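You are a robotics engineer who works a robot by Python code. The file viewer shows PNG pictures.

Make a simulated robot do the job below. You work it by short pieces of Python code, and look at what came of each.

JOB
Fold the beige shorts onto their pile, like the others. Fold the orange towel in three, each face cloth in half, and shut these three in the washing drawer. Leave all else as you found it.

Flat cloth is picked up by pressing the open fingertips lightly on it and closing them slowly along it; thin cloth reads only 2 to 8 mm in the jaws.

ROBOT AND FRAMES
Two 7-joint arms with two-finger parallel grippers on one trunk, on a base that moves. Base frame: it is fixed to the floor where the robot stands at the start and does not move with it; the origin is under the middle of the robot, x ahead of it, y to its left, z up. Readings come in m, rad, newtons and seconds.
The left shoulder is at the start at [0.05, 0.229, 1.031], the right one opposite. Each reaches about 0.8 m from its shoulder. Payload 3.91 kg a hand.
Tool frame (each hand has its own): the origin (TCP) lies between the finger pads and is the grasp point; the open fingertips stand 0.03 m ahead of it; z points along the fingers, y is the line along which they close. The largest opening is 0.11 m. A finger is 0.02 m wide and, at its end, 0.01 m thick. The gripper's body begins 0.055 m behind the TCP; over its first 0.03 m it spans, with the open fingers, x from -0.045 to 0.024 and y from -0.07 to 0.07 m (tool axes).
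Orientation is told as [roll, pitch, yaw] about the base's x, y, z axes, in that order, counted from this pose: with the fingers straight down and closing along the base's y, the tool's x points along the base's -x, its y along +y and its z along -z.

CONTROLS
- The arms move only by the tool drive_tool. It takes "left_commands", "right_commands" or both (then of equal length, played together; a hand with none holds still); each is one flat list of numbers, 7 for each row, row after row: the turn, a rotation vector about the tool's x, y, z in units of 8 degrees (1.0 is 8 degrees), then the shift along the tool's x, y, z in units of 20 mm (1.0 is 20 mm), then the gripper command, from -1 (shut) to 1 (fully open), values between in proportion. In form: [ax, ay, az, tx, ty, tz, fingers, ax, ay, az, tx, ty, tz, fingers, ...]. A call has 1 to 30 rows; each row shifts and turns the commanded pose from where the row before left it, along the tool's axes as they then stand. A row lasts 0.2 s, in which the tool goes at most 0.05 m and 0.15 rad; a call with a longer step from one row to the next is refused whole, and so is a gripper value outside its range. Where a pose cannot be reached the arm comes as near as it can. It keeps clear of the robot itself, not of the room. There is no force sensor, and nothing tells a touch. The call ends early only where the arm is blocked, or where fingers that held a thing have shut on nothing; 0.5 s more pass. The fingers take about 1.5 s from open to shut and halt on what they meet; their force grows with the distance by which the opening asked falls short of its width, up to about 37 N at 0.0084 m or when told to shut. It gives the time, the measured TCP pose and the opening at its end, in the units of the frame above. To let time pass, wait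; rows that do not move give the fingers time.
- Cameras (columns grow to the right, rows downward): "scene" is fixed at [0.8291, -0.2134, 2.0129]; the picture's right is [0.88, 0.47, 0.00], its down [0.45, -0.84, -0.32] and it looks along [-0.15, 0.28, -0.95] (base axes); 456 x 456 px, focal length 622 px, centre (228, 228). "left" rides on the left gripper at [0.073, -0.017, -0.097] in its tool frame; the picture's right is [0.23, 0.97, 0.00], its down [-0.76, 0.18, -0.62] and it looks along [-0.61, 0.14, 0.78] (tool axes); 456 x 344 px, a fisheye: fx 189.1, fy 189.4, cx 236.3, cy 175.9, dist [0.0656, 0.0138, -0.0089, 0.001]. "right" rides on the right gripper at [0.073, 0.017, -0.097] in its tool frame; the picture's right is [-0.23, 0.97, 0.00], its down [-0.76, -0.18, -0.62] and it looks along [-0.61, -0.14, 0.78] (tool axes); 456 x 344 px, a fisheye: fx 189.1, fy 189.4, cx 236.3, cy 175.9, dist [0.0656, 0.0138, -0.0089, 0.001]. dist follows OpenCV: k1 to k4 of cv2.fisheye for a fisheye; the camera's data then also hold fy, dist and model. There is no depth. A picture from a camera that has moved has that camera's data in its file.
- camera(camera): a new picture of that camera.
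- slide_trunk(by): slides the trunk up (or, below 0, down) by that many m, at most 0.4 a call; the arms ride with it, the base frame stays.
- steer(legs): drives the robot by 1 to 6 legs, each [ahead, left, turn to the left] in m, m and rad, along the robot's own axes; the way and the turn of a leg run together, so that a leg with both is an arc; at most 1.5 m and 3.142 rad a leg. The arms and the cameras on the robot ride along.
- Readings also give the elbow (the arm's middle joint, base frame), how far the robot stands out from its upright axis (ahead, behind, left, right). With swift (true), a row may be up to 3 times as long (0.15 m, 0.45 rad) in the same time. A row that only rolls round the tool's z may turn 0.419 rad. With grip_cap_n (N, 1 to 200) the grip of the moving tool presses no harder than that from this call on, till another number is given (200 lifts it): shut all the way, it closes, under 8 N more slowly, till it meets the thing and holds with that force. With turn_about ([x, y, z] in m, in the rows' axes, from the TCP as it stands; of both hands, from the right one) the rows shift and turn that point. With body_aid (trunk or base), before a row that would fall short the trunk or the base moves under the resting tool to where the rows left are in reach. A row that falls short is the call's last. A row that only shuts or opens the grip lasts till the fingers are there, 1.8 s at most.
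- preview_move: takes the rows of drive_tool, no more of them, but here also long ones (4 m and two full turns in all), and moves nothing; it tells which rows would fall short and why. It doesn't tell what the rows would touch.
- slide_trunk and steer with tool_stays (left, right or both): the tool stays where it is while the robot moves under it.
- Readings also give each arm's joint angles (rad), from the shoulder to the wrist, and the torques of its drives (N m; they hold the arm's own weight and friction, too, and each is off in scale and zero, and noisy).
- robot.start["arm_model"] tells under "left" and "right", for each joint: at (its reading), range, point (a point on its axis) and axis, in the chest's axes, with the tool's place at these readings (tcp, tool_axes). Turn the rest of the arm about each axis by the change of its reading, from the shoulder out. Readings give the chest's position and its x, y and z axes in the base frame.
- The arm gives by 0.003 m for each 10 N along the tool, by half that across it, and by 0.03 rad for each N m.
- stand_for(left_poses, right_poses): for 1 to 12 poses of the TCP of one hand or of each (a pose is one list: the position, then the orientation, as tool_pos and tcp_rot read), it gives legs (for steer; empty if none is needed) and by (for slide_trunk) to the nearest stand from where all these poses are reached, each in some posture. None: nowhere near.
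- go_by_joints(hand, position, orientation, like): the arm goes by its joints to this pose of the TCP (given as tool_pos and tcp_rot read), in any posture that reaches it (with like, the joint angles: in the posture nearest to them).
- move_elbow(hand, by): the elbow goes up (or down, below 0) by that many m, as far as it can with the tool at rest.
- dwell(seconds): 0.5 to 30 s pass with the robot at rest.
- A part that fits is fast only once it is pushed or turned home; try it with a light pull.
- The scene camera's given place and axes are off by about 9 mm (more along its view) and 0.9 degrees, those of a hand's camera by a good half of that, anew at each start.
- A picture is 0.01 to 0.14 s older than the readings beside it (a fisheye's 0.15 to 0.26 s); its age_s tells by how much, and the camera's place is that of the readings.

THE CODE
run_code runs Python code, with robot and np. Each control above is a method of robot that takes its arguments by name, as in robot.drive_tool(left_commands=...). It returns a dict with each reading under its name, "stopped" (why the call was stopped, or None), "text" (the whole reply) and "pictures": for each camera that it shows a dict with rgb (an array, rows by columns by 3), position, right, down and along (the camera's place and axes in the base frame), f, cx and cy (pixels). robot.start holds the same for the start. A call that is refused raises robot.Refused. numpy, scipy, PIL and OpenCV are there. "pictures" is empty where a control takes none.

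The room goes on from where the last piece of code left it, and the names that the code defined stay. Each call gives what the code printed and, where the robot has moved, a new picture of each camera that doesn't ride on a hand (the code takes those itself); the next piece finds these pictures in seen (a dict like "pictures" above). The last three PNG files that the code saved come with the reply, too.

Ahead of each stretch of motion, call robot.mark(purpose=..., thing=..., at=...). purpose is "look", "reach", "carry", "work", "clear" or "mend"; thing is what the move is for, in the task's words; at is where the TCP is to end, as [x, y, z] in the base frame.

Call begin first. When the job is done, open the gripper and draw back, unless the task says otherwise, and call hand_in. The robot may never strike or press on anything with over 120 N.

Request:
begin()

```text
The code runs in /workdir/runs/start0.
t: 0.0
left_tool_pos: [0.3855, 0.1644, 1.0092]
left_tcp_rot: [0.004, 0.004, 0.005]
left_grip_width: 0.11
left_joint angles: [2.135, 0.764, -1.691, 1.925, -1.096, 1.689, -1.974]
left_joint torques: [8.93, -2.23, 6.02, -2.88, -0.05, -0.05, -0.09]
left_elbow: [0.2519, 0.429, 1.1557]
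right_tool_pos: [0.3985, -0.1202, 1.0125]
right_tcp_rot: [0.003, -0.005, -0.004]
right_grip_width: 0.11
right_joint angles: [2.056, 0.627, -1.604, 1.836, -1.127, 1.702, -1.904]
right_joint torques: [12.11, -1.18, 4.63, -2.68, -0.1, 0.08, -0.08]
right_elbow: [0.283, -0.394, 1.1531]
trunk travel left (down, up): [-0.251, 0.252]
robot x, y, heading: [0.003, 0.0047, -0.002]
stands out: [0.44, 0.3, 0.49, 0.45]
chest position: [0.0001, 0.0002, 1.0311]
chest axes: [[1.0, 0.0, 0.0], [0.0, 1.0, 0.0], [0.0, 0.0, 1.0]]
at 0 s; pictures: scene
```

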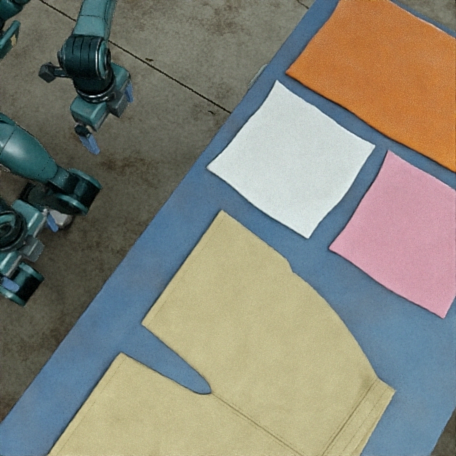

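```python
from PIL import Image
import cv2
print(robot.start.keys())
print(robot.start['text'])
print(robot.start['arm_model'])
pics={}
for c in ['scene','left','right']:
    r=robot.camera(camera=c)
    p=r['pictures'][c]; pics[c]=p
    print(c,{k:v for k,v in p.items() if k!='rgb'})
    im=Image.fromarray(p['rgb']); im=im.resize((im.width*2,im.height*2),Image.LANCZOS); im.save(f'{c}0.png')
print(r)
```

```text
dict_keys(['stopped', 'text', 't', 'left_tool_pos', 'left_tcp_rot', 'left_grip_width', 'left_joint angles', 'left_joint torques', 'left_elbow', 'right_tool_pos', 'right_tcp_rot', 'right_grip_width', 'right_joint angles', 'right_joint torques', 'right_elbow', 'trunk travel left (down, up)', 'robot x, y, heading', 'stands out', 'chest position', 'chest axes', 'pictures', 'arm_model'])
t: 0.0
left_tool_pos: [0.3855, 0.1644, 1.0092]
left_tcp_rot: [0.004, 0.004, 0.005]
left_grip_width: 0.11
left_joint angles: [2.135, 0.764, -1.691, 1.925, -1.096, 1.689, -1.974]
left_joint torques: [8.93, -2.23, 6.02, -2.88, -0.05, -0.05, -0.09]
left_elbow: [0.2519, 0.429, 1.1557]
right_tool_pos: [0.3985, -0.1202, 1.0125]
right_tcp_rot: [0.003, -0.005, -0.004]
right_grip_width: 0.11
right_joint angles: [2.056, 0.627, -1.604, 1.836, -1.127, 1.702, -1.904]
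right_joint torques: [12.11, -1.18, 4.63, -2.68, -0.1, 0.08, -0.08]
right_elbow: [0.283, -0.394, 1.1531]
trunk travel left (down, up): [-0.251, 0.252]
robot x, y, heading: [0.003, 0.0047, -0.002]
stands out: [0.44, 0.3, 0.49, 0.45]
chest position: [0.0001, 0.0002, 1.0311]
chest axes: [[1.0, 0.0, 0.0], [0.0, 1.0, 0.0], [0.0, 0.0, 1.0]]
{'left': {'at': [2.13436, 0.76515, -1.6921, 1.92527, -1.09537, 1.68948, -1.97344], 'range': [[-1.15192, 2.96706], [-0.40143, 2.56563], [-2.56563, 2.56563], [0.03491, 2.51327], [-2.86234, 2.86234], [-2.00713, 2.00713], [-3.00197, 3.00197]], 'point': [[0.05, 0.1646, 0.0], [0.05, 0.229, 0.0], [0.1067, 0.2934, 0.0358], [0.2519, 0.4294, 0.1247], [0.3057, 0.3499, 0.1448], [0.3861, 0.1639, 0.1683], [0.3859, 0.164, 0.1133]], 'axis': [[0.0, -1.0, 0.0], [-0.5342, 0.0, 0.8454], [-0.6097, -0.6927, -0.3853], [0.4595, 0.0872, -0.8839], [-0.3941, 0.9119, -0.1149], [0.918, 0.3966, -0.0014], [0.0027, -0.0026, 1.0]], 'slides': [False, False, False, False, False, False, False], 'tcp': [0.3856, 0.1644, -0.0217], 'tool_axes': [[-1.0, -0.0052, 0.0027], [-0.0052, 1.0, 0.0026], [-0.0027, 0.0026, -1.0]]}, 'right': {'at': [2.056, 0.62605, -1.60466, 1.83644, -1.12731, 1.70222, -1.90363], 'range': [[-1.15192, 2.96706], [-0.40143, 2.56563], [-2.56563, 2.56563], [0.03491, 2.51327], [-2.86234, 2.86234], [-2.00713, 2.00713], [-3.00197, 3.00197]], 'point': [[0.05, -0.1646, 0.0], [0.05, -0.229, 0.0], [0.1167, -0.2835, 0.0351], [0.2829, -0.3944, 0.122], [0.3309, -0.3117, 0.1436], [0.3976, -0.1209, 0.1712], [0.3979, -0.1207, 0.1162]], 'axis': [[0.0, -1.0, 0.0], [0.4663, 0.0, -0.8846], [0.7169, -0.5859, 0.3779], [-0.4485, 0.0274, 0.8933], [0.3268, 0.9353, 0.1354], [-0.9439, 0.3303, -0.0037], [0.0049, 0.0029, -1.0]], 'slides': [False, False, False, False, False, False, False],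 'tcp': [0.3985, -0.1203, -0.0188], 'tool_axes': [[-1.0, 0.0038, -0.0049], [0.0038, 1.0, 0.0029], [0.0049, 0.0029, -1.0]]}}
scene {'position': array([ 0.8291, -0.2134,  2.0129]), 'right': array([0.8806, 0.4738, 0.    ]), 'down': array([ 0.4497, -0.8358, -0.315 ]), 'along': array([-0.1493,  0.2774, -0.9491]), 'f': 622.5, 'cx': 228.0, 'cy': 228.0, 'age_s': 0.093}
left {'position': array([0.3133, 0.147 , 1.1073]), 'right': array([-0.2318,  0.9727,  0.0026]), 'down': array([0.7618, 0.1798, 0.6223]), 'along': array([ 0.6049,  0.1462, -0.7828]), 'f': 189.1, 'cx': 236.3, 'cy': 175.9, 'fy': 189.4, 'dist': array([ 0.0656,  0.0138, -0.0089,  0.001 ]), 'model': 'fisheye', 'age_s': 0.192}
right {'position': array([ 0.3249, -0.1024,  1.109 ]), 'right': array([0.2314, 0.9729, 0.004 ]), 'down': array([ 0.7572, -0.1826,  0.6272]), 'along': array([ 0.6109, -0.1421, -0.7788]), 'f': 189.1, 'cx': 236.3, 'cy': 175.9, 'fy': 189.4, 'dist': array([ 0.0656,  0.0138, -0.0089,  0.001 ]), 'model': 'fisheye', 'age_s': 0.224}
{'stopped': None, 'text': 'taken', 'taken': '', 'pictures': {'right': {'position': array([ 0.3249, -0.1024,  1.109 ]), 'right': array([0.2314, 0.9729, 0.004 ]), 'down': array([ 0.7572, -0.1826,  0.6272]), 'along': array([ 0.6109, -0.1421, -0.7788]), 'f': 189.1, 'cx': 236.3, 'cy': 175.9, 'fy': 189.4, 'dist': array([ 0.0656,  0.0138, -0.0089,  0.001 ]), 'model': 'fisheye', 'age_s': 0.224, 'rgb': array([[[0, 0, 1],
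        [0, 1, 1],
        [0, 0, 0],
        ...,
        [2, 2, 3],
        [0, 1, 1],
        [0, 1, 0]],

       [[1, 0, 1],
        [0, 1, 0],
        [0, 0, 0],
        ...,
        [0, 0, 0],
        [0, 0, 0],
        [0, 1, 0]],

       [[0, 0, 0],
        [0, 0, 0],
        [0, 0, 0],
        ...,
        [0, 0, 0],
        [0, 0, 0],
        [0, 0, 0]],

       ...,

       [[1, 2, 2],
        [2, 2, 3],
        [0, 1, 2],
        ...,
        [1, 1, 2],
        [2, 2, 3],
        [1, 1, 1]],

       [[0, 0, 1],
        [1, 1, 2],
        [1, 0, 1],
        ...,
        [1, 1, 0],
        [3, 2, 1],
        [3, 2, 2]],

       [[0, 0, 0],
        [1, 1, 1],
        [2, 2, 2],
        ...,
        [1, 0, 0],
        [1, 1, 1],
        [1, 0, 1]]], shape=(344, 456, 3), dtype=uint8)}}}
at 0 s; pictures: scene0.png, left0.png, right0.png
```

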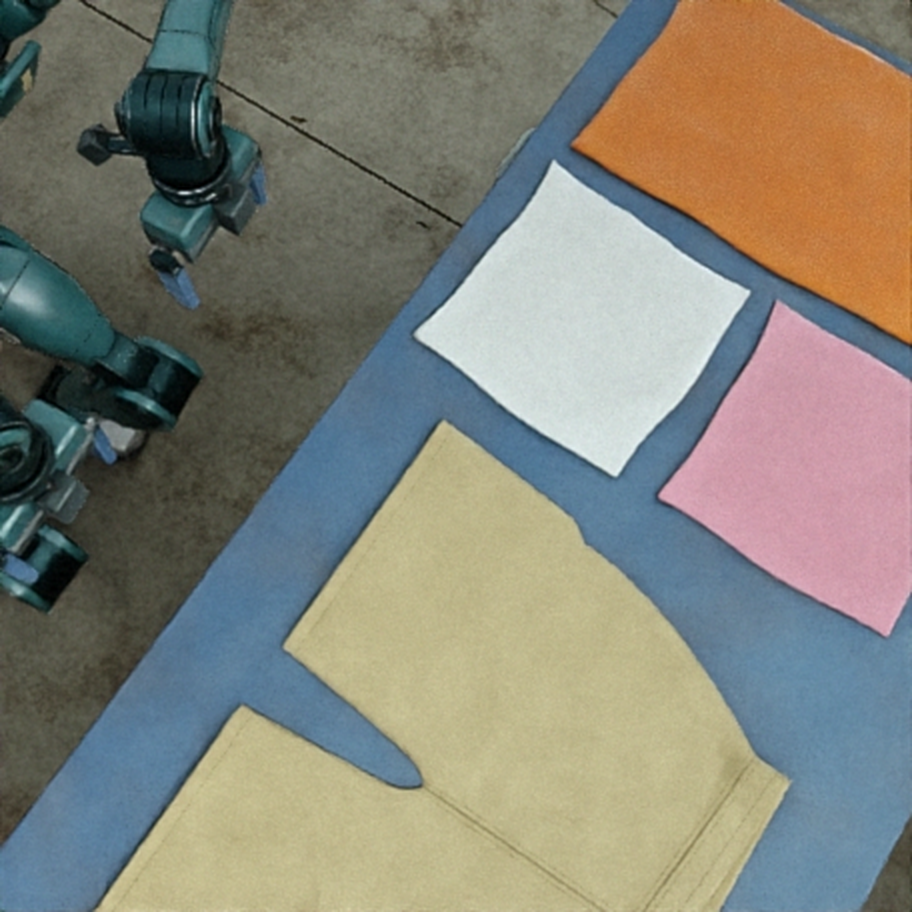

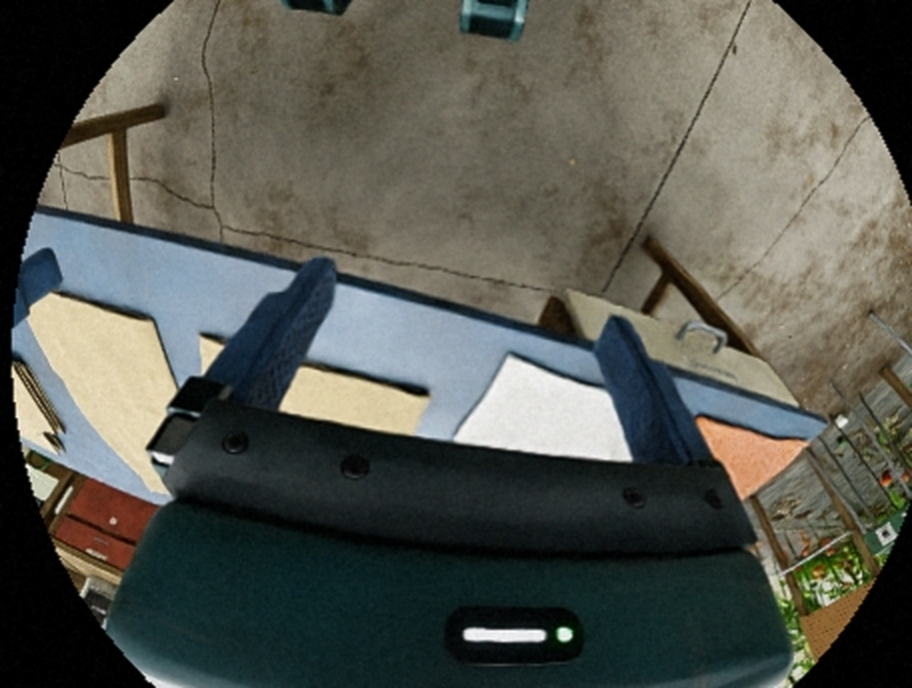

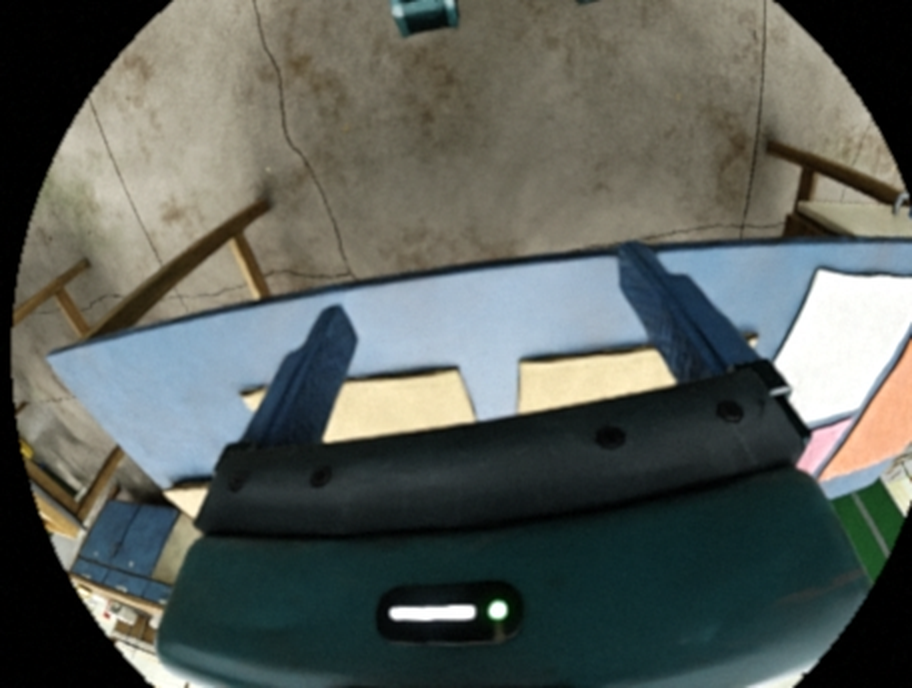

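```python
from scipy.spatial.transform import Rotation as Rot
def ray(p,u,v):
    if 'dist' in p:
        x=(u-p['cx'])/p['f']; y=(v-p['cy'])/p['fy']; td=np.hypot(x,y); th=td; k=p['dist']
        for _ in range(20):
            f=th*(1+k[0]*th**2+k[1]*th**4+k[2]*th**6+k[3]*th**8)-td
            df=1+3*k[0]*th**2+5*k[1]*th**4+7*k[2]*th**6+9*k[3]*th**8
            th-=f/df
        s=np.sin(th)/max(td,1e-9); d=np.array([x*s,y*s,np.cos(th)])
    else:
        d=np.array([(u-p['cx'])/p['f'],(v-p['cy'])/p['f'],1.])
    d=d[0]*p['right']+d[1]*p['down']+d[2]*p['along']
    return d/np.linalg.norm(d)
def proj(p,P):
    P=np.asarray(P,float); D=P-p['position']
    x=D@p['right']; y=D@p['down']; z=D@p['along']
    if 'dist' in p:
        r=np.hypot(x,y); th=np.arctan2(r,z); k=p['dist']
        td=th*(1+k[0]*th**2+k[1]*th**4+k[2]*th**6+k[3]*th**8)
        td=np.where(th>1.5,10,td)
        return np.stack([p['cx']+p['f']*td*x/np.maximum(r,1e-9),p['cy']+p['fy']*td*y/np.maximum(r,1e-9)],-1)
    return np.stack([p['cx']+p['f']*x/z,p['cy']+p['f']*y/z],-1)
def onz(p,u,v,z):
    d=ray(p,u,v); return p['position']+d*(z-p['position'][2])/d[2]
def tri(obs):
    A=np.zeros((3,3));b=np.zeros(3)
    for p,u,v in obs:
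        d=ray(p,u,v);M=np.eye(3)-np.outer(d,d);A+=M;b+=M@p['position']
    X=np.linalg.solve(A,b)
    return X.round(4),[round(float(np.linalg.norm(np.cross(X-p['position'],ray(p,u,v)))),4) for p,u,v in obs]
def top(p,z,xr,yr,s=800,name=None,grid=0.1):
    # picture up = +x, picture left=+y
    xs=np.arange(xr[1],xr[0],-1/s); ys=np.arange(yr[1],yr[0],-1/s)
    X,Y=np.meshgrid(xs,ys,indexing='ij')
    uv=proj(p,np.stack([X,Y,np.full_like(X,z)],-1)).astype(np.float32)
    im=cv2.remap(p['rgb'],uv[...,0],uv[...,1],cv2.INTER_CUBIC)
    if grid:
        ov=im.copy()
        for x in np.arange(np.ceil(xr[0]/grid)*grid,xr[1],grid):
            r=int(round((xr[1]-x)*s)); cv2.line(ov,(0,r),(im.shape[1],r),(255,0,0),1); cv2.putText(im,f'{x:.2f}',(2,r-2),0,0.4,(255,255,0),1);cv2.putText(ov,f'{x:.2f}',(2,r-2),0,0.4,(255,255,0),1)
        for y in np.arange(np.ceil(yr[0]/grid)*grid,yr[1],grid):
            c=int(round((yr[1]-y)*s)); cv2.line(ov,(c,0),(c,im.shape[0]),(255,0,0),1); cv2.putText(im,f'{y:.2f}',(c+2,12),0,0.4,(255,255,0),1);cv2.putText(ov,f'{y:.2f}',(c+2,12),0,0.4,(255,255,0),1)
        im=cv2.addWeighted(im,0.65,ov,0.35,0)
    if name: Image.fromarray(im).save(name)
    return im
def view(p,direction,fov=70,W=800,H=600,name=None,up=(0,0,1)):
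    a=np.array(direction,float);a/=np.linalg.norm(a); r=np.cross(a,up);r/=np.linalg.norm(r); d=np.cross(a,r)
    f=W/2/np.tan(np.radians(fov/2))
    U,V=np.meshgrid(np.arange(W)-W/2,np.arange(H)-H/2)
    D=a+U[...,None]/f*r+V[...,None]/f*d
    uv=proj(p,p['position']+D).astype(np.float32)
    im=cv2.remap(p['rgb'],uv[...,0],uv[...,1],cv2.INTER_CUBIC)
    if name: Image.fromarray(im).save(name)
    return dict(rgb=im,position=p['position'],right=r,down=d,along=a,f=f,cx=W/2,cy=H/2)
S,L,R=pics['scene'],pics['left'],pics['right']
print(tri([(S,207,167.5),(L,256,176.5),(R,410,134.5)]))
print(tri([(S,222,210),(L,215,198),(R,378,167)]))
print(tri([(S,142,324),(L,100,167),(R,260,180)]))
print(tri([(S,121,352),(L,77,159),(R,229.5,184)]))
```

```text
(array([0.5366, 0.2394, 0.8081]), [0.0031, 0.0027, 0.0006])
(array([0.6117, 0.168 , 0.8103]), [0.0018, 0.0034, 0.0019])
(array([ 0.5889, -0.1097,  0.8036]), [0.0051, 0.0073, 0.0026])
(array([ 0.5815, -0.1752,  0.804 ]), [0.0054, 0.0066, 0.0022])
at 0 s; pictures: none, as the robot has not moved
```

```python
ZT=0.803
top(S,ZT,(0.4,1.4),(-0.5,0.9),s=750,name='a.png')
a=top(L,ZT,(0.3,1.4),(-1.1,0.9),s=500)
b=top(R,ZT,(0.3,1.4),(-1.1,0.9),s=500)
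Image.fromarray(np.vstack([a,b])).save('b.png')
v1=view(L,(0.25,0.35,-0.45),60,700,500); v2=view(R,(0.5,-0.8,-0.3),60,700,500); v3=view(L,(0.5,-0.8,-0.3),60,700,500);v4=view(R,(0.25,0.6,-0.45),60,700,500)
Image.fromarray(np.vstack([np.hstack([v1['rgb'],v2['rgb']]),np.hstack([v4['rgb'],v3['rgb']])])).save('c.png')
```

```text
at 0 s; pictures: a.png, b.png, c.png
```

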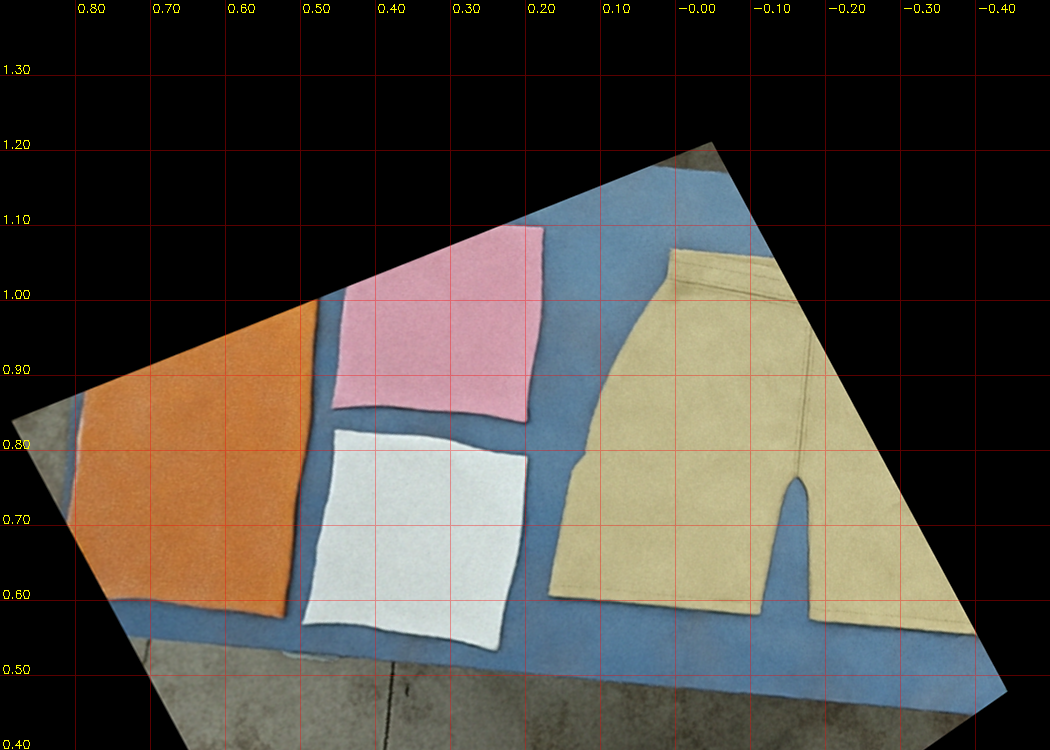

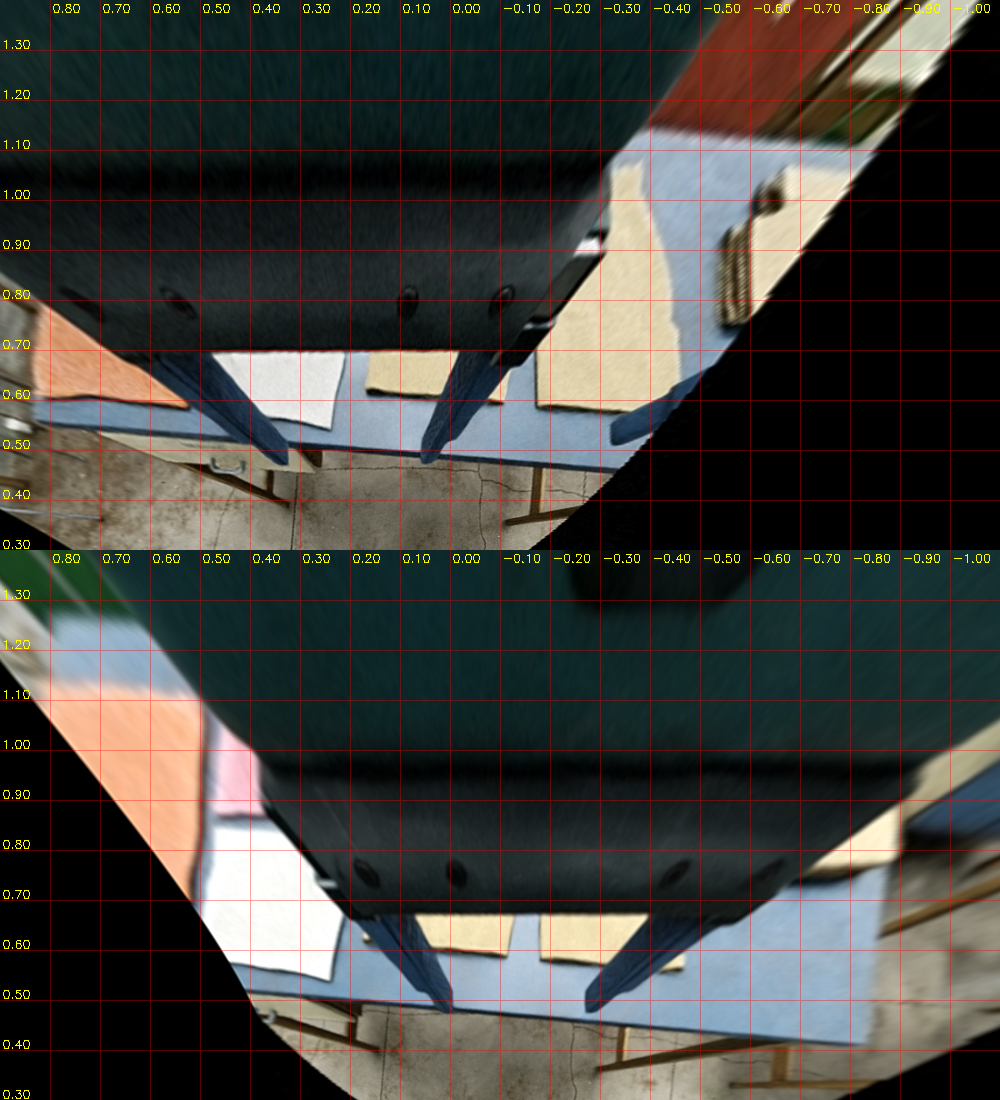

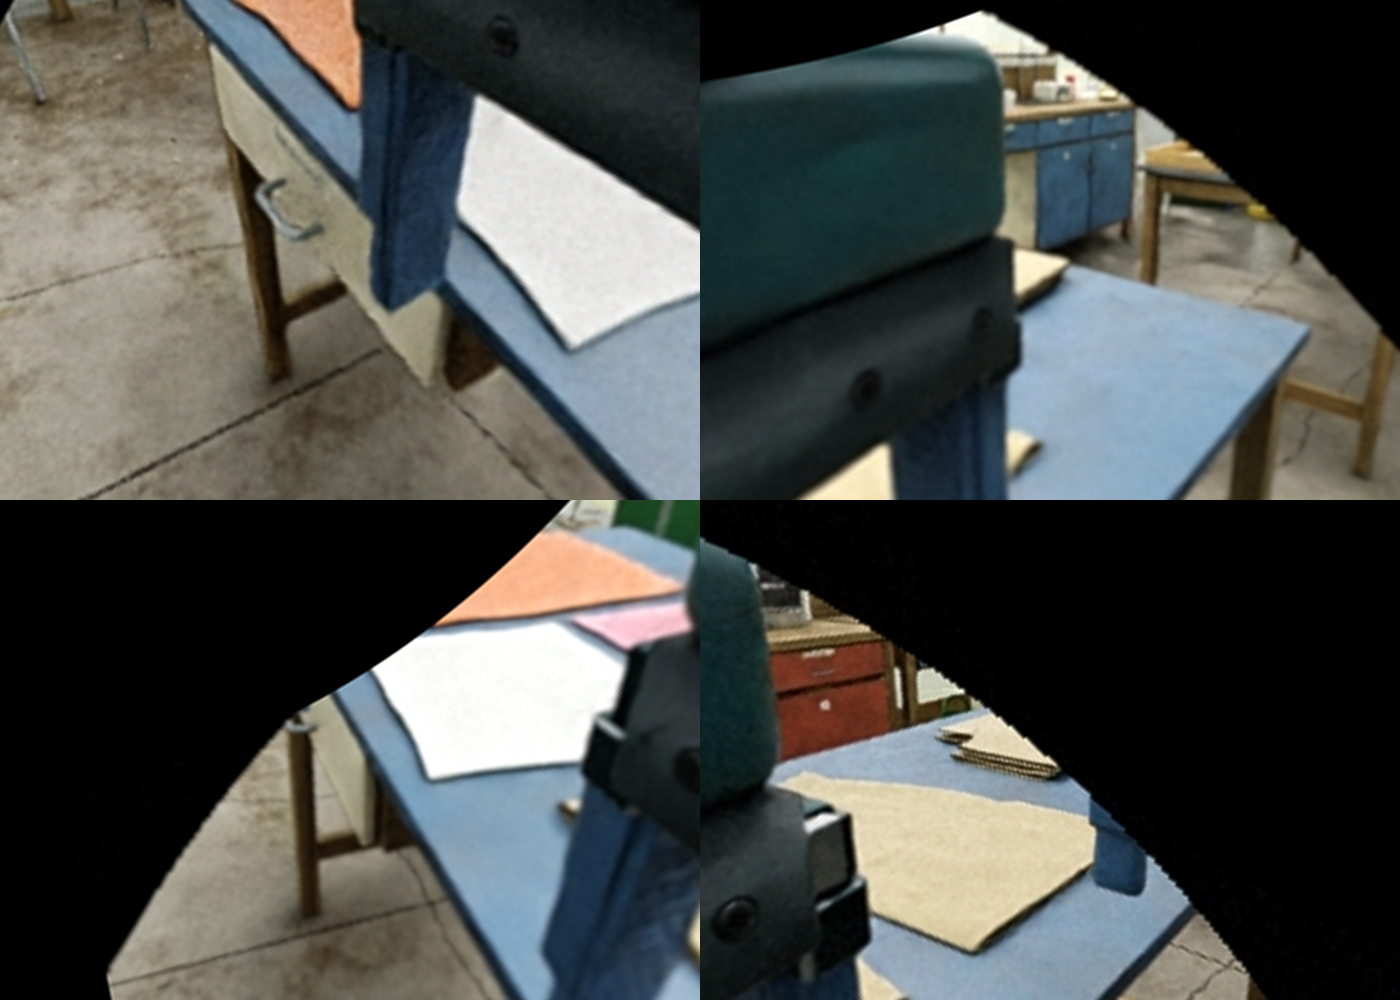

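```python
AM=robot.start['arm_model']
def fk(hand,q,full=False):
    m=AM[hand]; Rr=np.eye(3); t=np.zeros(3); pts=[];axs=[]
    for i in range(7):
        a=np.array(m['axis'][i]);a=a/np.linalg.norm(a); p=np.array(m['point'][i])
        pts.append(Rr@p+t);axs.append(Rr@a)
        Ri=Rot.from_rotvec(a*(q[i]-m['at'][i])).as_matrix()
        t=t+Rr@(p-Ri@p); Rr=Rr@Ri
    P=Rr@np.array(m['tcp'])+t; M=Rr@np.array(m['tool_axes']).T
    return (P,M,np.array(pts),np.array(axs)) if full else (P,M)
R0=np.diag([-1.,1,-1])
def rpy2R(r): return Rot.from_euler('xyz',r).as_matrix()@R0
def R2rpy(M): return Rot.from_matrix(M@R0.T).as_euler('xyz')
print(fk('left',robot.start['left_joint angles']), rpy2R(robot.start['left_tcp_rot']))
for nm,uv,z in [('chest',(20,25),1.0),('chest',(20,25),0.8),('chest',(20,25),1.2),('wheel',(95,190),0.1),('wheel',(42,275),0.1),('corner',(0,0),0.8),('edge',(0,100),0.8),('edge',(0,200),0.8)]:
    print(nm,z,onz(S,*uv,z).round(3))
print('handle',tri([(L,351,164),(R,450,101)]), onz(S,258,72,0.7))
im=Image.fromarray(S['rgb']).crop((0,0,150,320)).resize((600,1280),Image.LANCZOS); im.save('a.png')
v=view(L,ray(L,352,175),25,900,600,'b.png')
v=view(L,ray(L,16,205),25,900,600,'c.png')
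for P in [[1.05,0.0,0.83],[1.05,-0.37,0.83],[1.1,0.7,0.83]]:
    r=robot.stand_for(left_poses=[P+[0,0,-0.09]]); print(r['text'])
```

```text
(array([ 0.38575143,  0.16390714, -0.02119014]), array([[-1.00001072e+00, -3.56041333e-03, -5.07681195e-04],
       [-3.55454018e-03,  1.00000811e+00,  2.22836347e-03],
       [ 5.13283563e-04,  2.21613931e-03, -1.00000441e+00]])) [[-0.9999795  -0.00498394 -0.00401991]
 [-0.00499994  0.99997958  0.00397994]
 [ 0.00399999  0.00399996 -0.999984  ]]
chest 1.0 [0.123 0.255 1.   ]
chest 0.8 [-0.017  0.348  0.8  ]
chest 1.2 [0.262 0.163 1.2  ]
wheel 0.1 [0.078 0.254 0.1  ]
wheel 0.1 [ 0.085 -0.07   0.1  ]
corner 0.8 [-0.097  0.383  0.8  ]
edge 0.8 [0.055 0.165 0.8  ]
edge 0.8 [ 0.191 -0.03   0.8  ]
handle (array([0.5299, 0.5744, 0.6617]), [0.0025, 0.0025]) [0.49783131 0.5556174  0.7       ]
legs: [[0.3, 0.0, 0.0], [0.0, 0.0, -1.047]]
by: -0.1
legs: [[0.3, -0.3, 0.0], [0.0, 0.0, -1.571]]
by: -0.1
legs: [[0.825, 1.125, 0.0], [0.0, 0.0, -1.047]]
by: 0.0
at 0 s; pictures: scene, a.png, b.png, c.png
```

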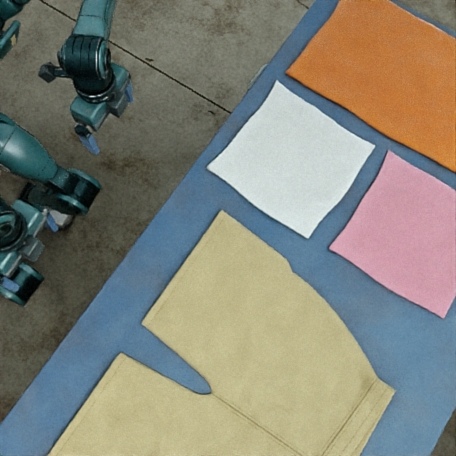

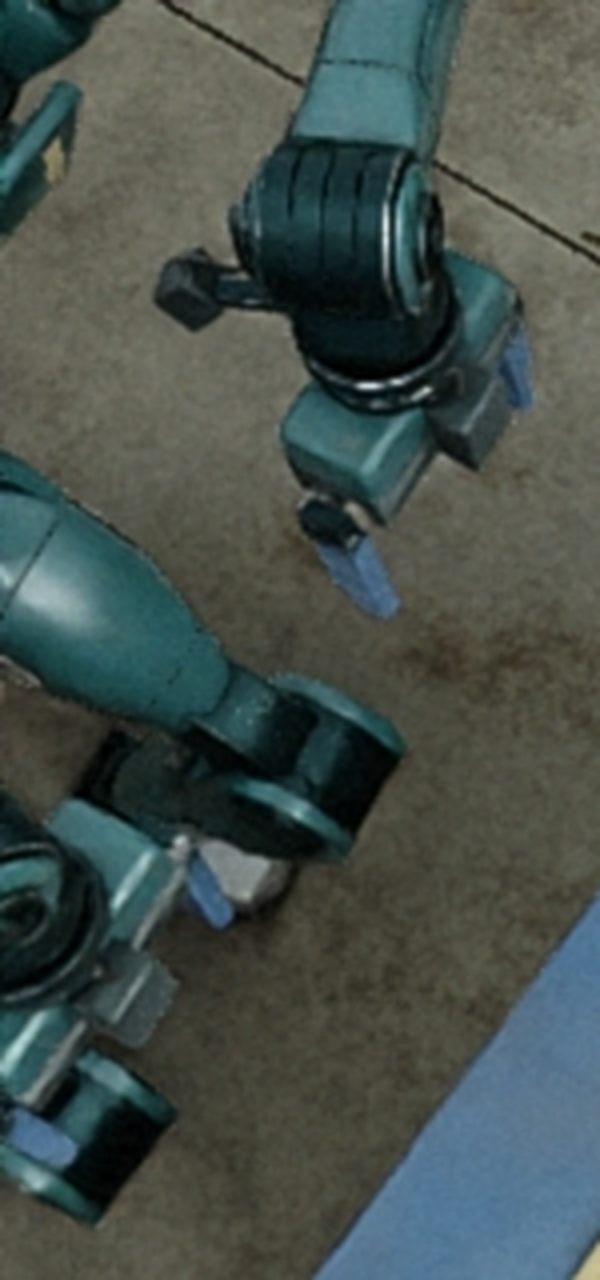

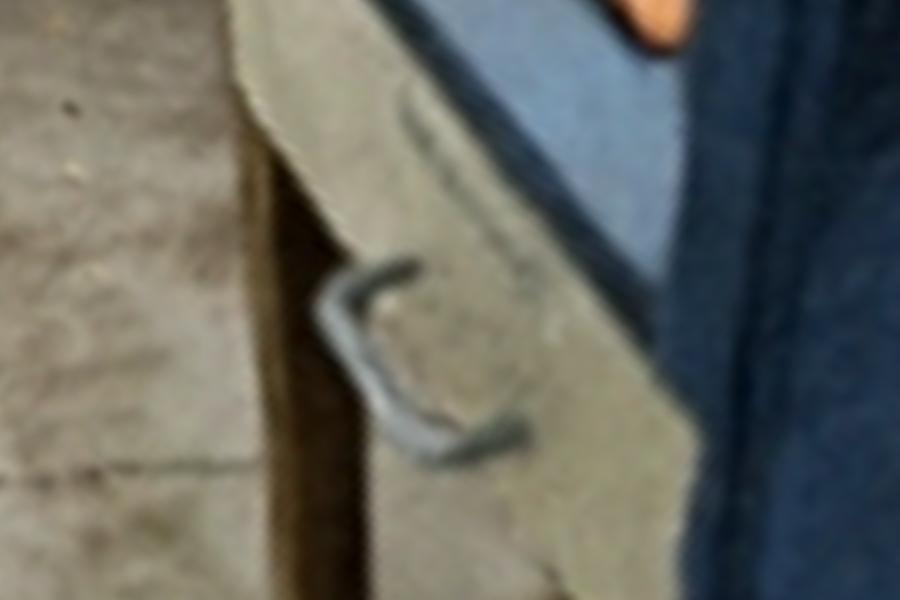

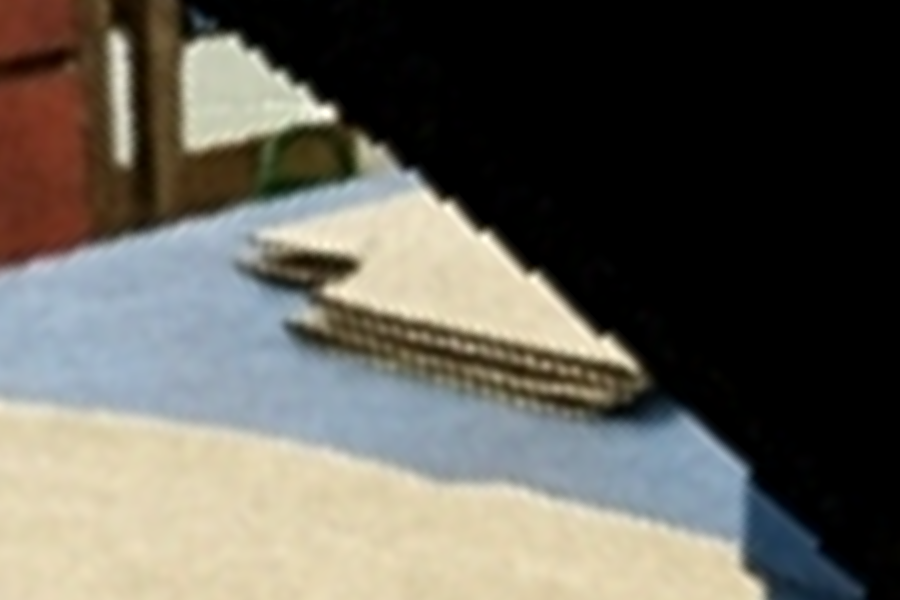

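```python
print('Lknee',tri([(S,86,193),(L,246,12)]))
print('Rknee',tri([(S,29,288),(R,213,10)]))
print('drawer bottom right corner',tri([(L,283,145),(R,399,102)]))
for u,v in [(283,145),(330,150),(385,181)]:
    d=ray(L,u,v)
    # plane of the table's front edge
    n=np.array([np.cos(-0.092),np.sin(-0.092),0]); p0=np.array([0.50,0,0])
    print((L['position']+d*((p0-L['position'])@n)/(d@n)).round(3))
for x in [0.80,0.85,0.88,0.9,0.92,0.95,1.0]:
    r=robot.stand_for(left_poses=[[x,0.06,0.83,0,0,-0.09]],right_poses=[[x-0.04,-0.40,0.83,0,0,-0.09]]); print(x,r['text'].replace('\n',' '))
```

```text
Lknee (array([0.2056, 0.1502, 0.4592]), [0.004, 0.004])
Rknee (array([ 0.2053, -0.1422,  0.4385]), [0.002, 0.002])
drawer bottom right corner (array([0.524 , 0.3297, 0.6599]), [0.0008, 0.0008])
[0.531 0.335 0.647]
[0.552 0.559 0.544]
[0.577 0.832 0.62 ]
0.8 legs: [[0.3, 0.0, 0.0]] by: 0.0
0.85 legs: [[0.3, -0.15, 0.0]] by: 0.0
0.88 legs: [[0.3, -0.15, 0.0]] by: 0.0
0.9 legs: [[0.3, -0.15, 0.0]] by: 0.0
0.92 legs: [[0.3, -0.15, 0.0]] by: 0.0
0.95 legs: None by: None
1.0 legs: None by: None
at 0 s; pictures: scene
```

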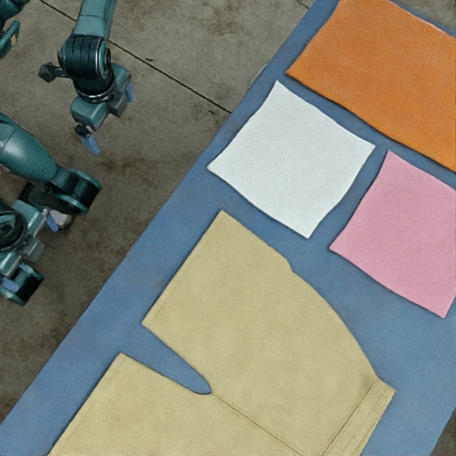

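```python
from scipy.spatial.transform import Slerp
A=-0.092
EU=np.array([np.cos(A),np.sin(A),0]); EV=np.array([-np.sin(A),np.cos(A),0]); EZ=np.array([0,0,1.])
O=np.array([0.487,0,0])
def W(u,v,z): return O+u*EU+v*EV+z*EZ
def T(P): D=np.asarray(P)-O; return np.array([D@EU,D@EV,D[2]])
st=dict(robot.start)
GR={'left':1.0,'right':1.0}
def upd(r):
    for k,v in r.items():
        if k!='pictures': st[k]=v
    if r.get('stopped'): print('STOPPED',r['stopped'])
    return r
def pose(h): return np.array(st[h+'_tool_pos']),rpy2R(st[h+'_tcp_rot'])
def rep():
    print('t',st['t'],'base',st['robot x, y, heading'],'T',T(list(st['robot x, y, heading'][:2])+[0]).round(3)[:2],'chest',st['chest position'])
    for h in ['left','right']:
        P,M=pose(h); print(h,'T',T(P).round(4),'z',M[:,2].round(2),'x',M[:,0].round(2),'w',st[h+'_grip_width'],'q',np.round(st[h+'_joint angles'],2),'tau',st[h+'_joint torques'])
def goto_base(u,v,hd=0,**kw):
    x,y,th=st['robot x, y, heading']; P=W(u,v,0); d=P[:2]-[x,y]; dt=A+hd-th
    a=-(th+dt/2); k=1 if abs(dt)<1e-6 else (dt/2)/np.sin(dt/2)
    leg=[k*(np.cos(a)*d[0]-np.sin(a)*d[1]),k*(np.sin(a)*d[0]+np.cos(a)*d[1]),dt]
    return upd(robot.steer(legs=[[float(c) for c in leg]],**kw))
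def ori(yaw,tilt=0,tdir=0):
    # yaw (deg, table frame) as in tcp_rot; then fingers lean by tilt toward table direction tdir (deg)
    M=Rot.from_euler('z',np.radians(yaw)+A).as_matrix()@R0
    d=np.radians(tdir)+A; ax=np.array([np.sin(d),-np.cos(d),0])
    return Rot.from_rotvec(ax*np.radians(tilt)).as_matrix()@M
def cam(c):
    return robot.camera(camera=c)['pictures'][c]
def topT(p,z,ur,vr,s=1000,name=None,grid=0.05):
    q=dict(p); Mx=np.array([EU,EV,EZ]); q['position']=T(p['position'])
    for k in ['right','down','along']: q[k]=Mx@p[k]
    return top(q,z,ur,vr,s,name,grid)
def big(p,name,k=2):
    im=Image.fromarray(p['rgb']); im.resize((im.width*k,im.height*k),Image.LANCZOS).save(name)
print(T([0,0,0]), T([0.6,-0.145,0]))
robot.mark(purpose='reach',thing='beige shorts',at=W(0.2,-0.2,1.01).tolist())
r=goto_base(-0.19,-0.16)
print(r['text']); rep()
S1=cam('scene');L1=cam('left');R1=cam('right')
big(L1,'a.png');big(R1,'b.png')
```

```text
[-0.48494047 -0.04474082  0.        ] [ 0.12584331 -0.13400545  0.        ]
t: 2.4
left_tool_pos: [0.6811, -0.0192, 1.0092]
left_tcp_rot: [0.003, 0.004, -0.084]
left_grip_width: 0.11
left_joint angles: [2.135, 0.764, -1.691, 1.925, -1.096, 1.689, -1.974]
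left_joint torques: [9.18, -2.1, 6.0, -2.69, -0.06, -0.05, -0.1]
left_elbow: [0.571, 0.2568, 1.156]
right_tool_pos: [0.6688, -0.3041, 1.0122]
right_tcp_rot: [0.003, -0.005, -0.093]
right_grip_width: 0.11
right_joint angles: [2.056, 0.627, -1.604, 1.836, -1.127, 1.702, -1.904]
right_joint torques: [12.18, -1.8, 4.69, -2.32, -0.15, -0.04, -0.05]
right_elbow: [0.5289, -0.567, 1.153]
trunk travel left (down, up): [-0.251, 0.252]
robot x, y, heading: [0.2833, -0.1494, -0.086]
stands out: [0.44, 0.3, 0.49, 0.45]
chest position: [0.2827, -0.1487, 1.0312]
chest axes: [[0.9961, -0.0887, -0.0002], [0.0887, 0.9961, 0.0002], [0.0002, -0.0002, 1.0]]
t 2.4 base [0.2833, -0.1494, -0.086] T [-0.189 -0.167] chest [0.2827, -0.1487, 1.0312]
left T [ 0.195  -0.0013  1.0092] z [-0.  0. -1.] x [-1.    0.08  0.  ] w 0.11 q [ 2.13  0.76 -1.69  1.92 -1.1   1.69 -1.97] tau [9.18, -2.1, 6.0, -2.69, -0.06, -0.05, -0.1]
right T [ 0.209  -0.2861  1.0122] z [ 0.01  0.   -1.  ] x [-1.    0.09 -0.  ] w 0.11 q [ 2.06  0.63 -1.6   1.84 -1.13  1.7  -1.9 ] tau [12.18, -1.8, 4.69, -2.32, -0.15, -0.04, -0.05]
at 2 s; pictures: scene, a.png, b.png
```

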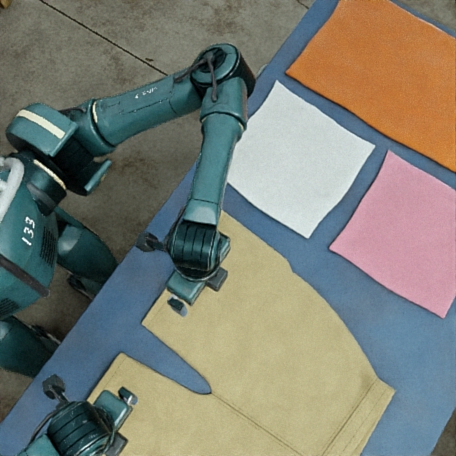

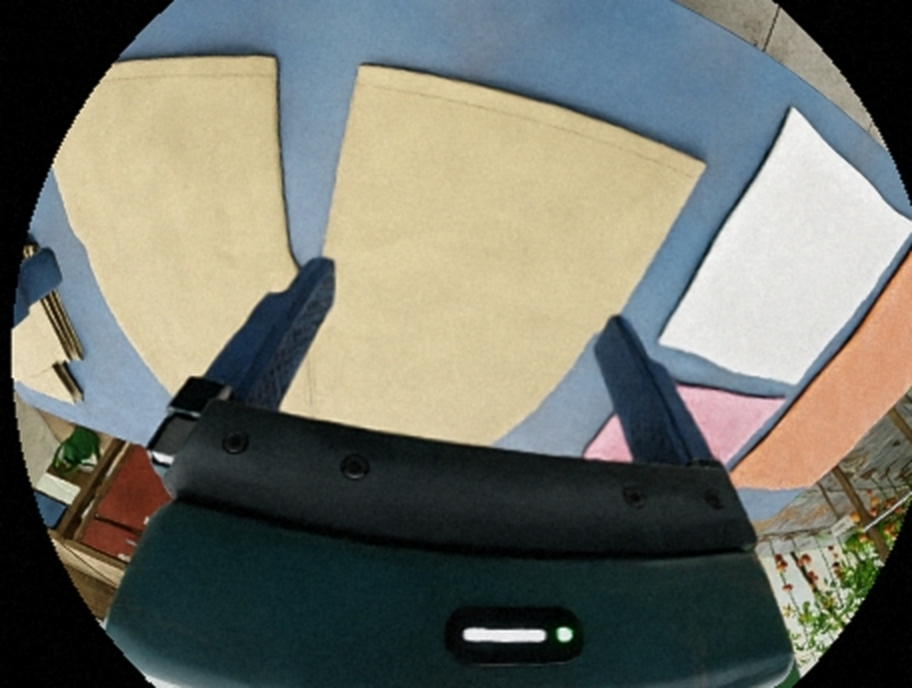

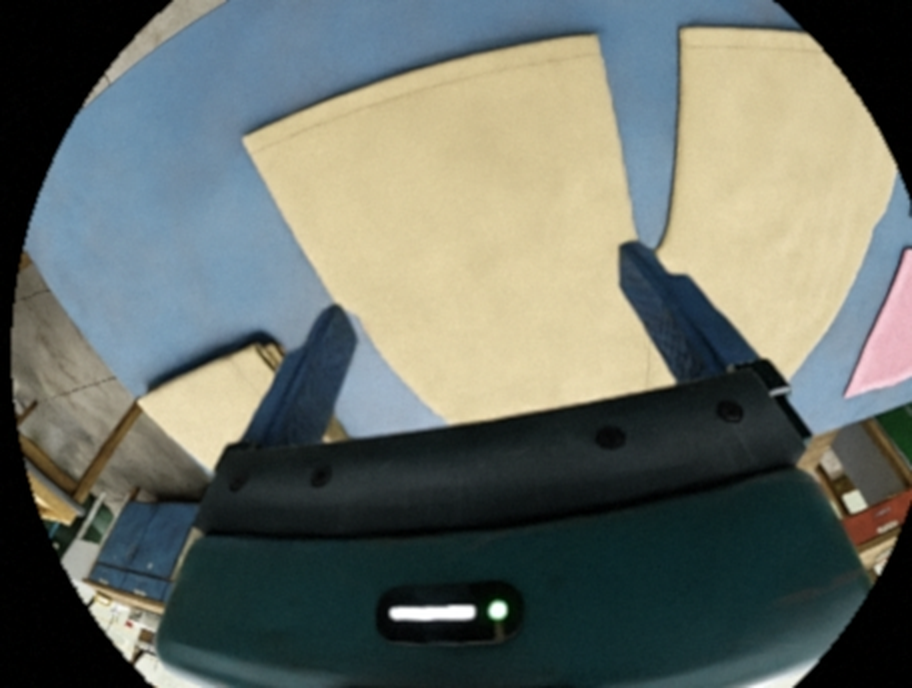

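```python
def ang(Ma,Mb): return np.linalg.norm(Rot.from_matrix(Ma.T@Mb).as_rotvec())
def seg(P0,M0,P1,M1,g0,g1,n=None,vmax=0.04,wmax=0.135,ease=False):
    if n is None: n=max(1,int(np.ceil(max(np.linalg.norm(P1-P0)/vmax,ang(M0,M1)/wmax))))
    rv=Rot.from_matrix(M0.T@M1).as_rotvec(); out=[]
    for i in range(1,n+1):
        s=i/n
        out.append((P0+(P1-P0)*s,M0@Rot.from_rotvec(rv*s).as_matrix(),g0+(g1-g0)*s))
    return out
def torows(h,path):
    P,M=pose(h); rows=[]
    for P1,M1,g in path:
        rv=Rot.from_matrix(M.T@M1).as_rotvec(); t=M.T@(P1-P)
        rows+= list(rv/np.radians(8))+list(t/0.02)+[float(np.clip(g,-1,1))]; P,M=P1,M1
    return [float(x) for x in rows]
def play(left=None,right=None,preview=False,**kw):
    n=max(len(left or []),len(right or [])); a={}
    for h,p in (('left',left),('right',right)):
        if p:
            p=p+[p[-1]]*(n-len(p)); a[h+'_commands']=torows(h,p)
    if preview:
        r=robot.preview_move(**a); print(r['text']); return r
    r=upd(robot.drive_tool(**a,**kw))
    for h,p in (('left',left),('right',right)):
        if p:
            GR[h]=p[-1][2]; P,M=pose(h); print(h,'err',((P-p[-1][0])*1000).round(1),round(ang(M,p[-1][1]),3),'w',st[h+'_grip_width'])
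    return r
P0,M0=pose('right'); P1=W(0.32,-0.62,1.05); n=23
pr=[(P0+(P1-P0)*s,ori(0.1-180.1*s,30*s,0),1) for s in np.arange(1,n+1)/n]
print(max(ang(a[1],b[1]) for a,b in zip([(P0,M0)]+pr,pr)))
r=play(right=pr,preview=True)
```

```text
0.1385470274694471
every row is in reach
at 2 s; pictures: scene
```

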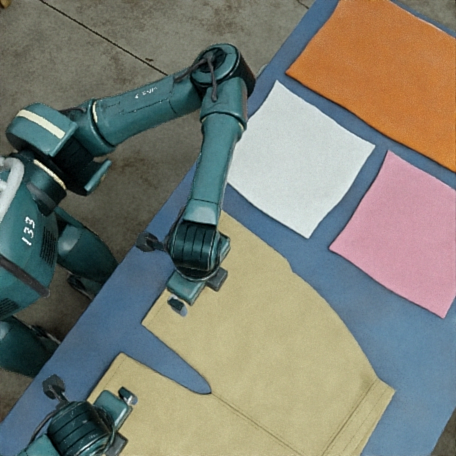

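```python
robot.mark(purpose='look',thing='pile of shorts',at=P1.tolist())
r=play(right=pr); rep()
R2=cam('right'); L2=cam('left'); big(R2,'a.png')
topT(R2,0.835,(0.2,0.7),(-0.9,-0.35),s=1600,name='b.png')
v=view(L2,W(0.44,-0.62,0.82)-L2['position'],35,900,600,'c.png')
```

```text
right err [ 0.4 -0.1  0. ] 0.007 w 0.11
t 7.5 base [0.2838, -0.1496, -0.086] T [-0.189 -0.168] chest [0.283, -0.1488, 1.031]
left T [ 0.1954 -0.0015  1.0096] z [-0.  0. -1.] x [-1.    0.08  0.  ] w 0.11 q [ 2.13  0.76 -1.69  1.92 -1.09  1.69 -1.97] tau [8.31, -2.15, 5.8, -2.55, -0.13, -0.14, -0.08]
right T [ 0.3204 -0.6201  1.05  ] z [ 0.5  -0.05 -0.87] x [ 0.86 -0.09  0.5 ] w 0.11 q [ 2.23  1.25 -1.82  1.54 -1.53  1.46  0.29] tau [9.15, -7.19, 5.52, -0.99, -0.23, -0.61, -0.09]
at 7 s; pictures: scene, a.png, b.png, c.png
```

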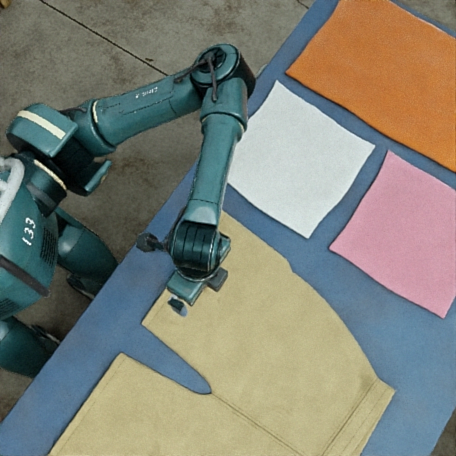

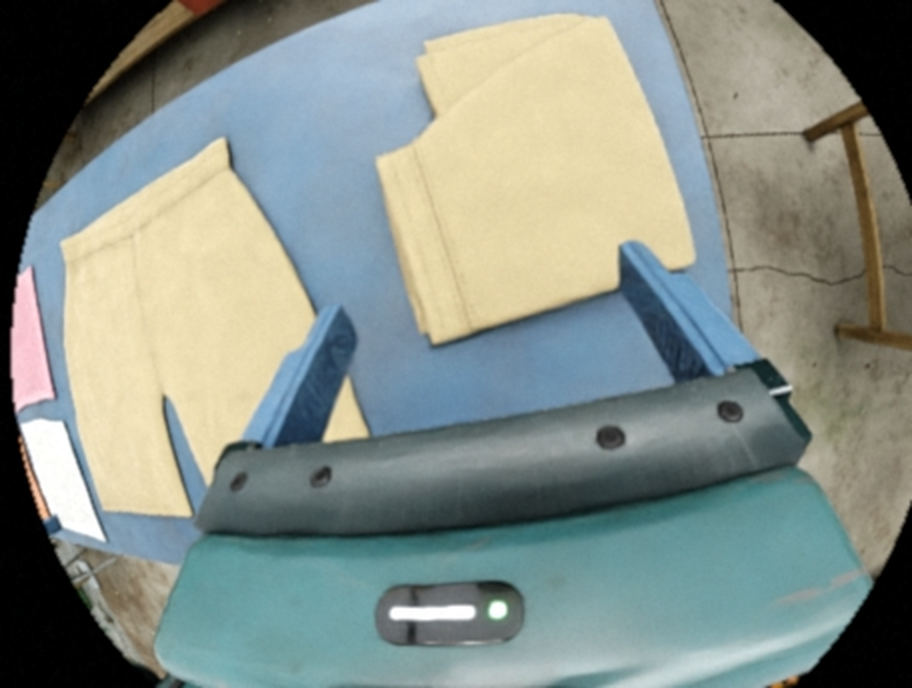

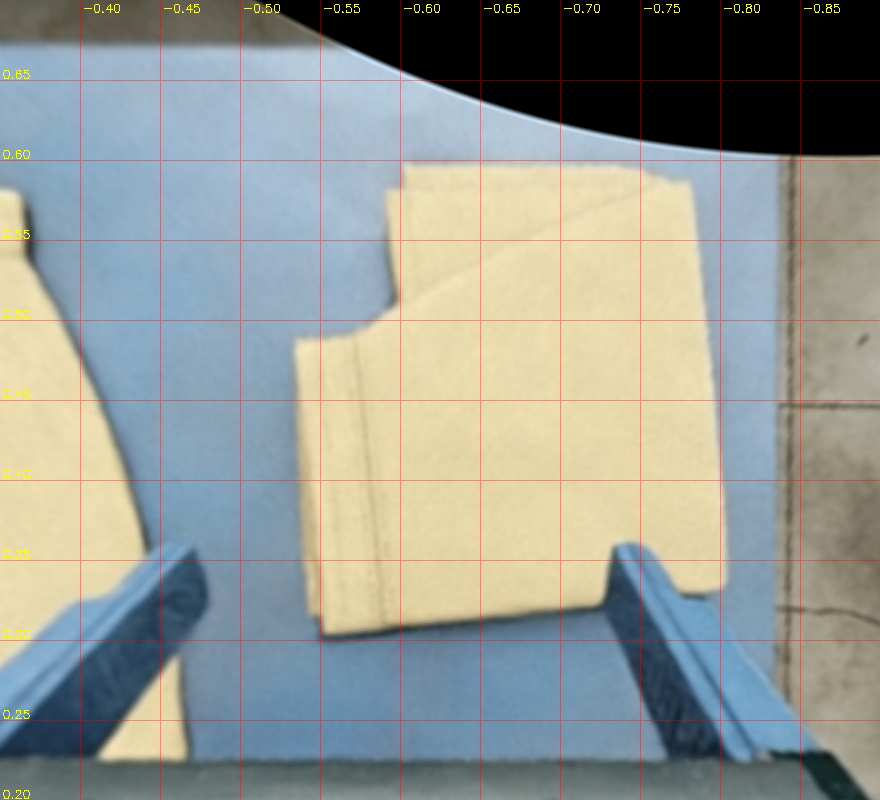

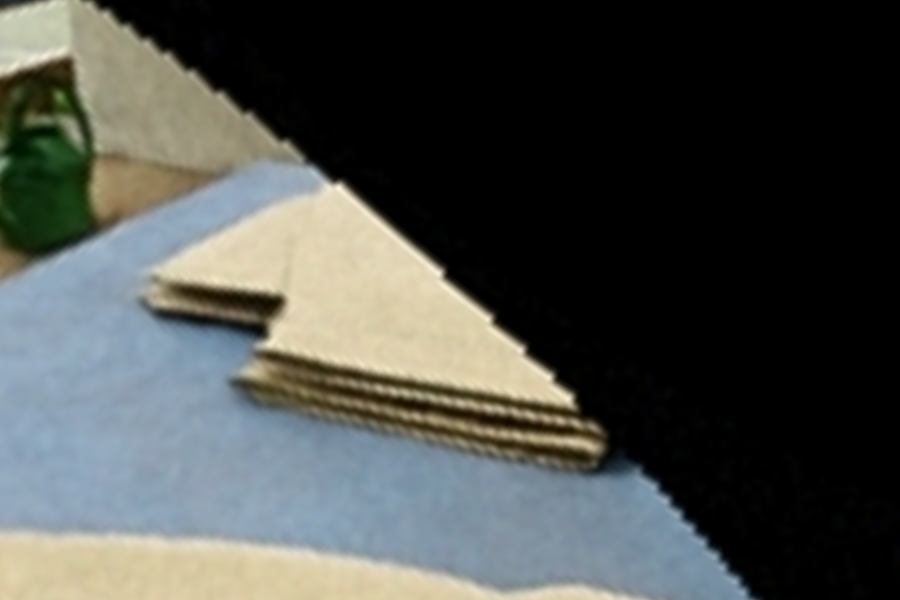

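```python
def crop(p,u,v,r=20,k=8):
    M=np.array([[k,0,(r-u)*k],[0,k,(r-v)*k]],float)
    im=cv2.warpAffine(p['rgb'],M,(2*r*k,2*r*k),flags=cv2.INTER_CUBIC)
    cv2.drawMarker(im,(r*k,r*k),(255,0,0),cv2.MARKER_CROSS,14,1)
    return im
obs={
 'hemL':[(S,222,209.5),(L1,352.5,81.5),(L,215,198)],
 'inL':[(S,141.5,323.5),(L1,179.5,32.5),(R1,340,13.5),(L,100,167),(R,260,180),(R2,52.5,255)],
 'inR':[(S,121,352),(L1,137.5,28),(R1,299,17),(L,77,159),(R,229.5,184),(R2,95.5,258)],
 'hemR':[(R1,121.5,68),(R,120,196)],
 'wn':[(S,207,167.5),(L1,396,53),(L,256,176.5),(R,410,134.5)],
 'wf':[(S,309,238),(L1,329.5,171.5)],
 'pink':[(S,329,248),(L1,339,191.5),(R1,422.5,198)],
 'waistL':[(S,395.5,391),(R2,30.5,120.5)],
}
rows=[]
for k,o in obs.items():
    X,e=tri(o); print(k,T(X).round(4),e)
    rows.append(np.hstack([crop(*a,r=12,k=7) for a in o]+[np.zeros((168,168,3),np.uint8)]*(6-len(o))))
Image.fromarray(np.vstack(rows)).save('a.png')
a=topT(S,0.805,(0,0.7),(-0.6,0.3),s=1000);b=topT(R2,0.805,(0,0.7),(-0.6,0.3),s=1000);c=topT(L1,0.805,(0,0.7),(-0.6,0.3),s=1000);d=topT(R1,0.805,(0,0.7),(-0.6,0.3),s=1000)
Image.fromarray(np.vstack([np.hstack([a,b]),np.hstack([c,d])])).save('b.png')
```

```text
hemL [0.1117 0.1791 0.8094] [0.0048, 0.005, 0.0028]
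inL [ 0.1204 -0.0918  0.8441] [0.0149, 0.0003, 0.031, 0.0329, 0.0361, 0.0944]
inR [ 0.1155 -0.1622  0.8148] [0.0101, 0.0044, 0.011, 0.0115, 0.0114, 0.0308]
hemR [ 0.1129 -0.4521  0.8048] [0.0004, 0.0004]
wn [0.0298 0.2443 0.804 ] [0.0042, 0.0051, 0.0029, 0.003]
wf [0.2894 0.2204 0.8185] [0.0015, 0.0015]
pink [0.3496 0.148  0.9136] [0.0453, 0.0875, 0.1224]
waistL [0.5867 0.0524 0.8189] [0.0098, 0.0098]
at 7 s; pictures: a.png, b.png
```

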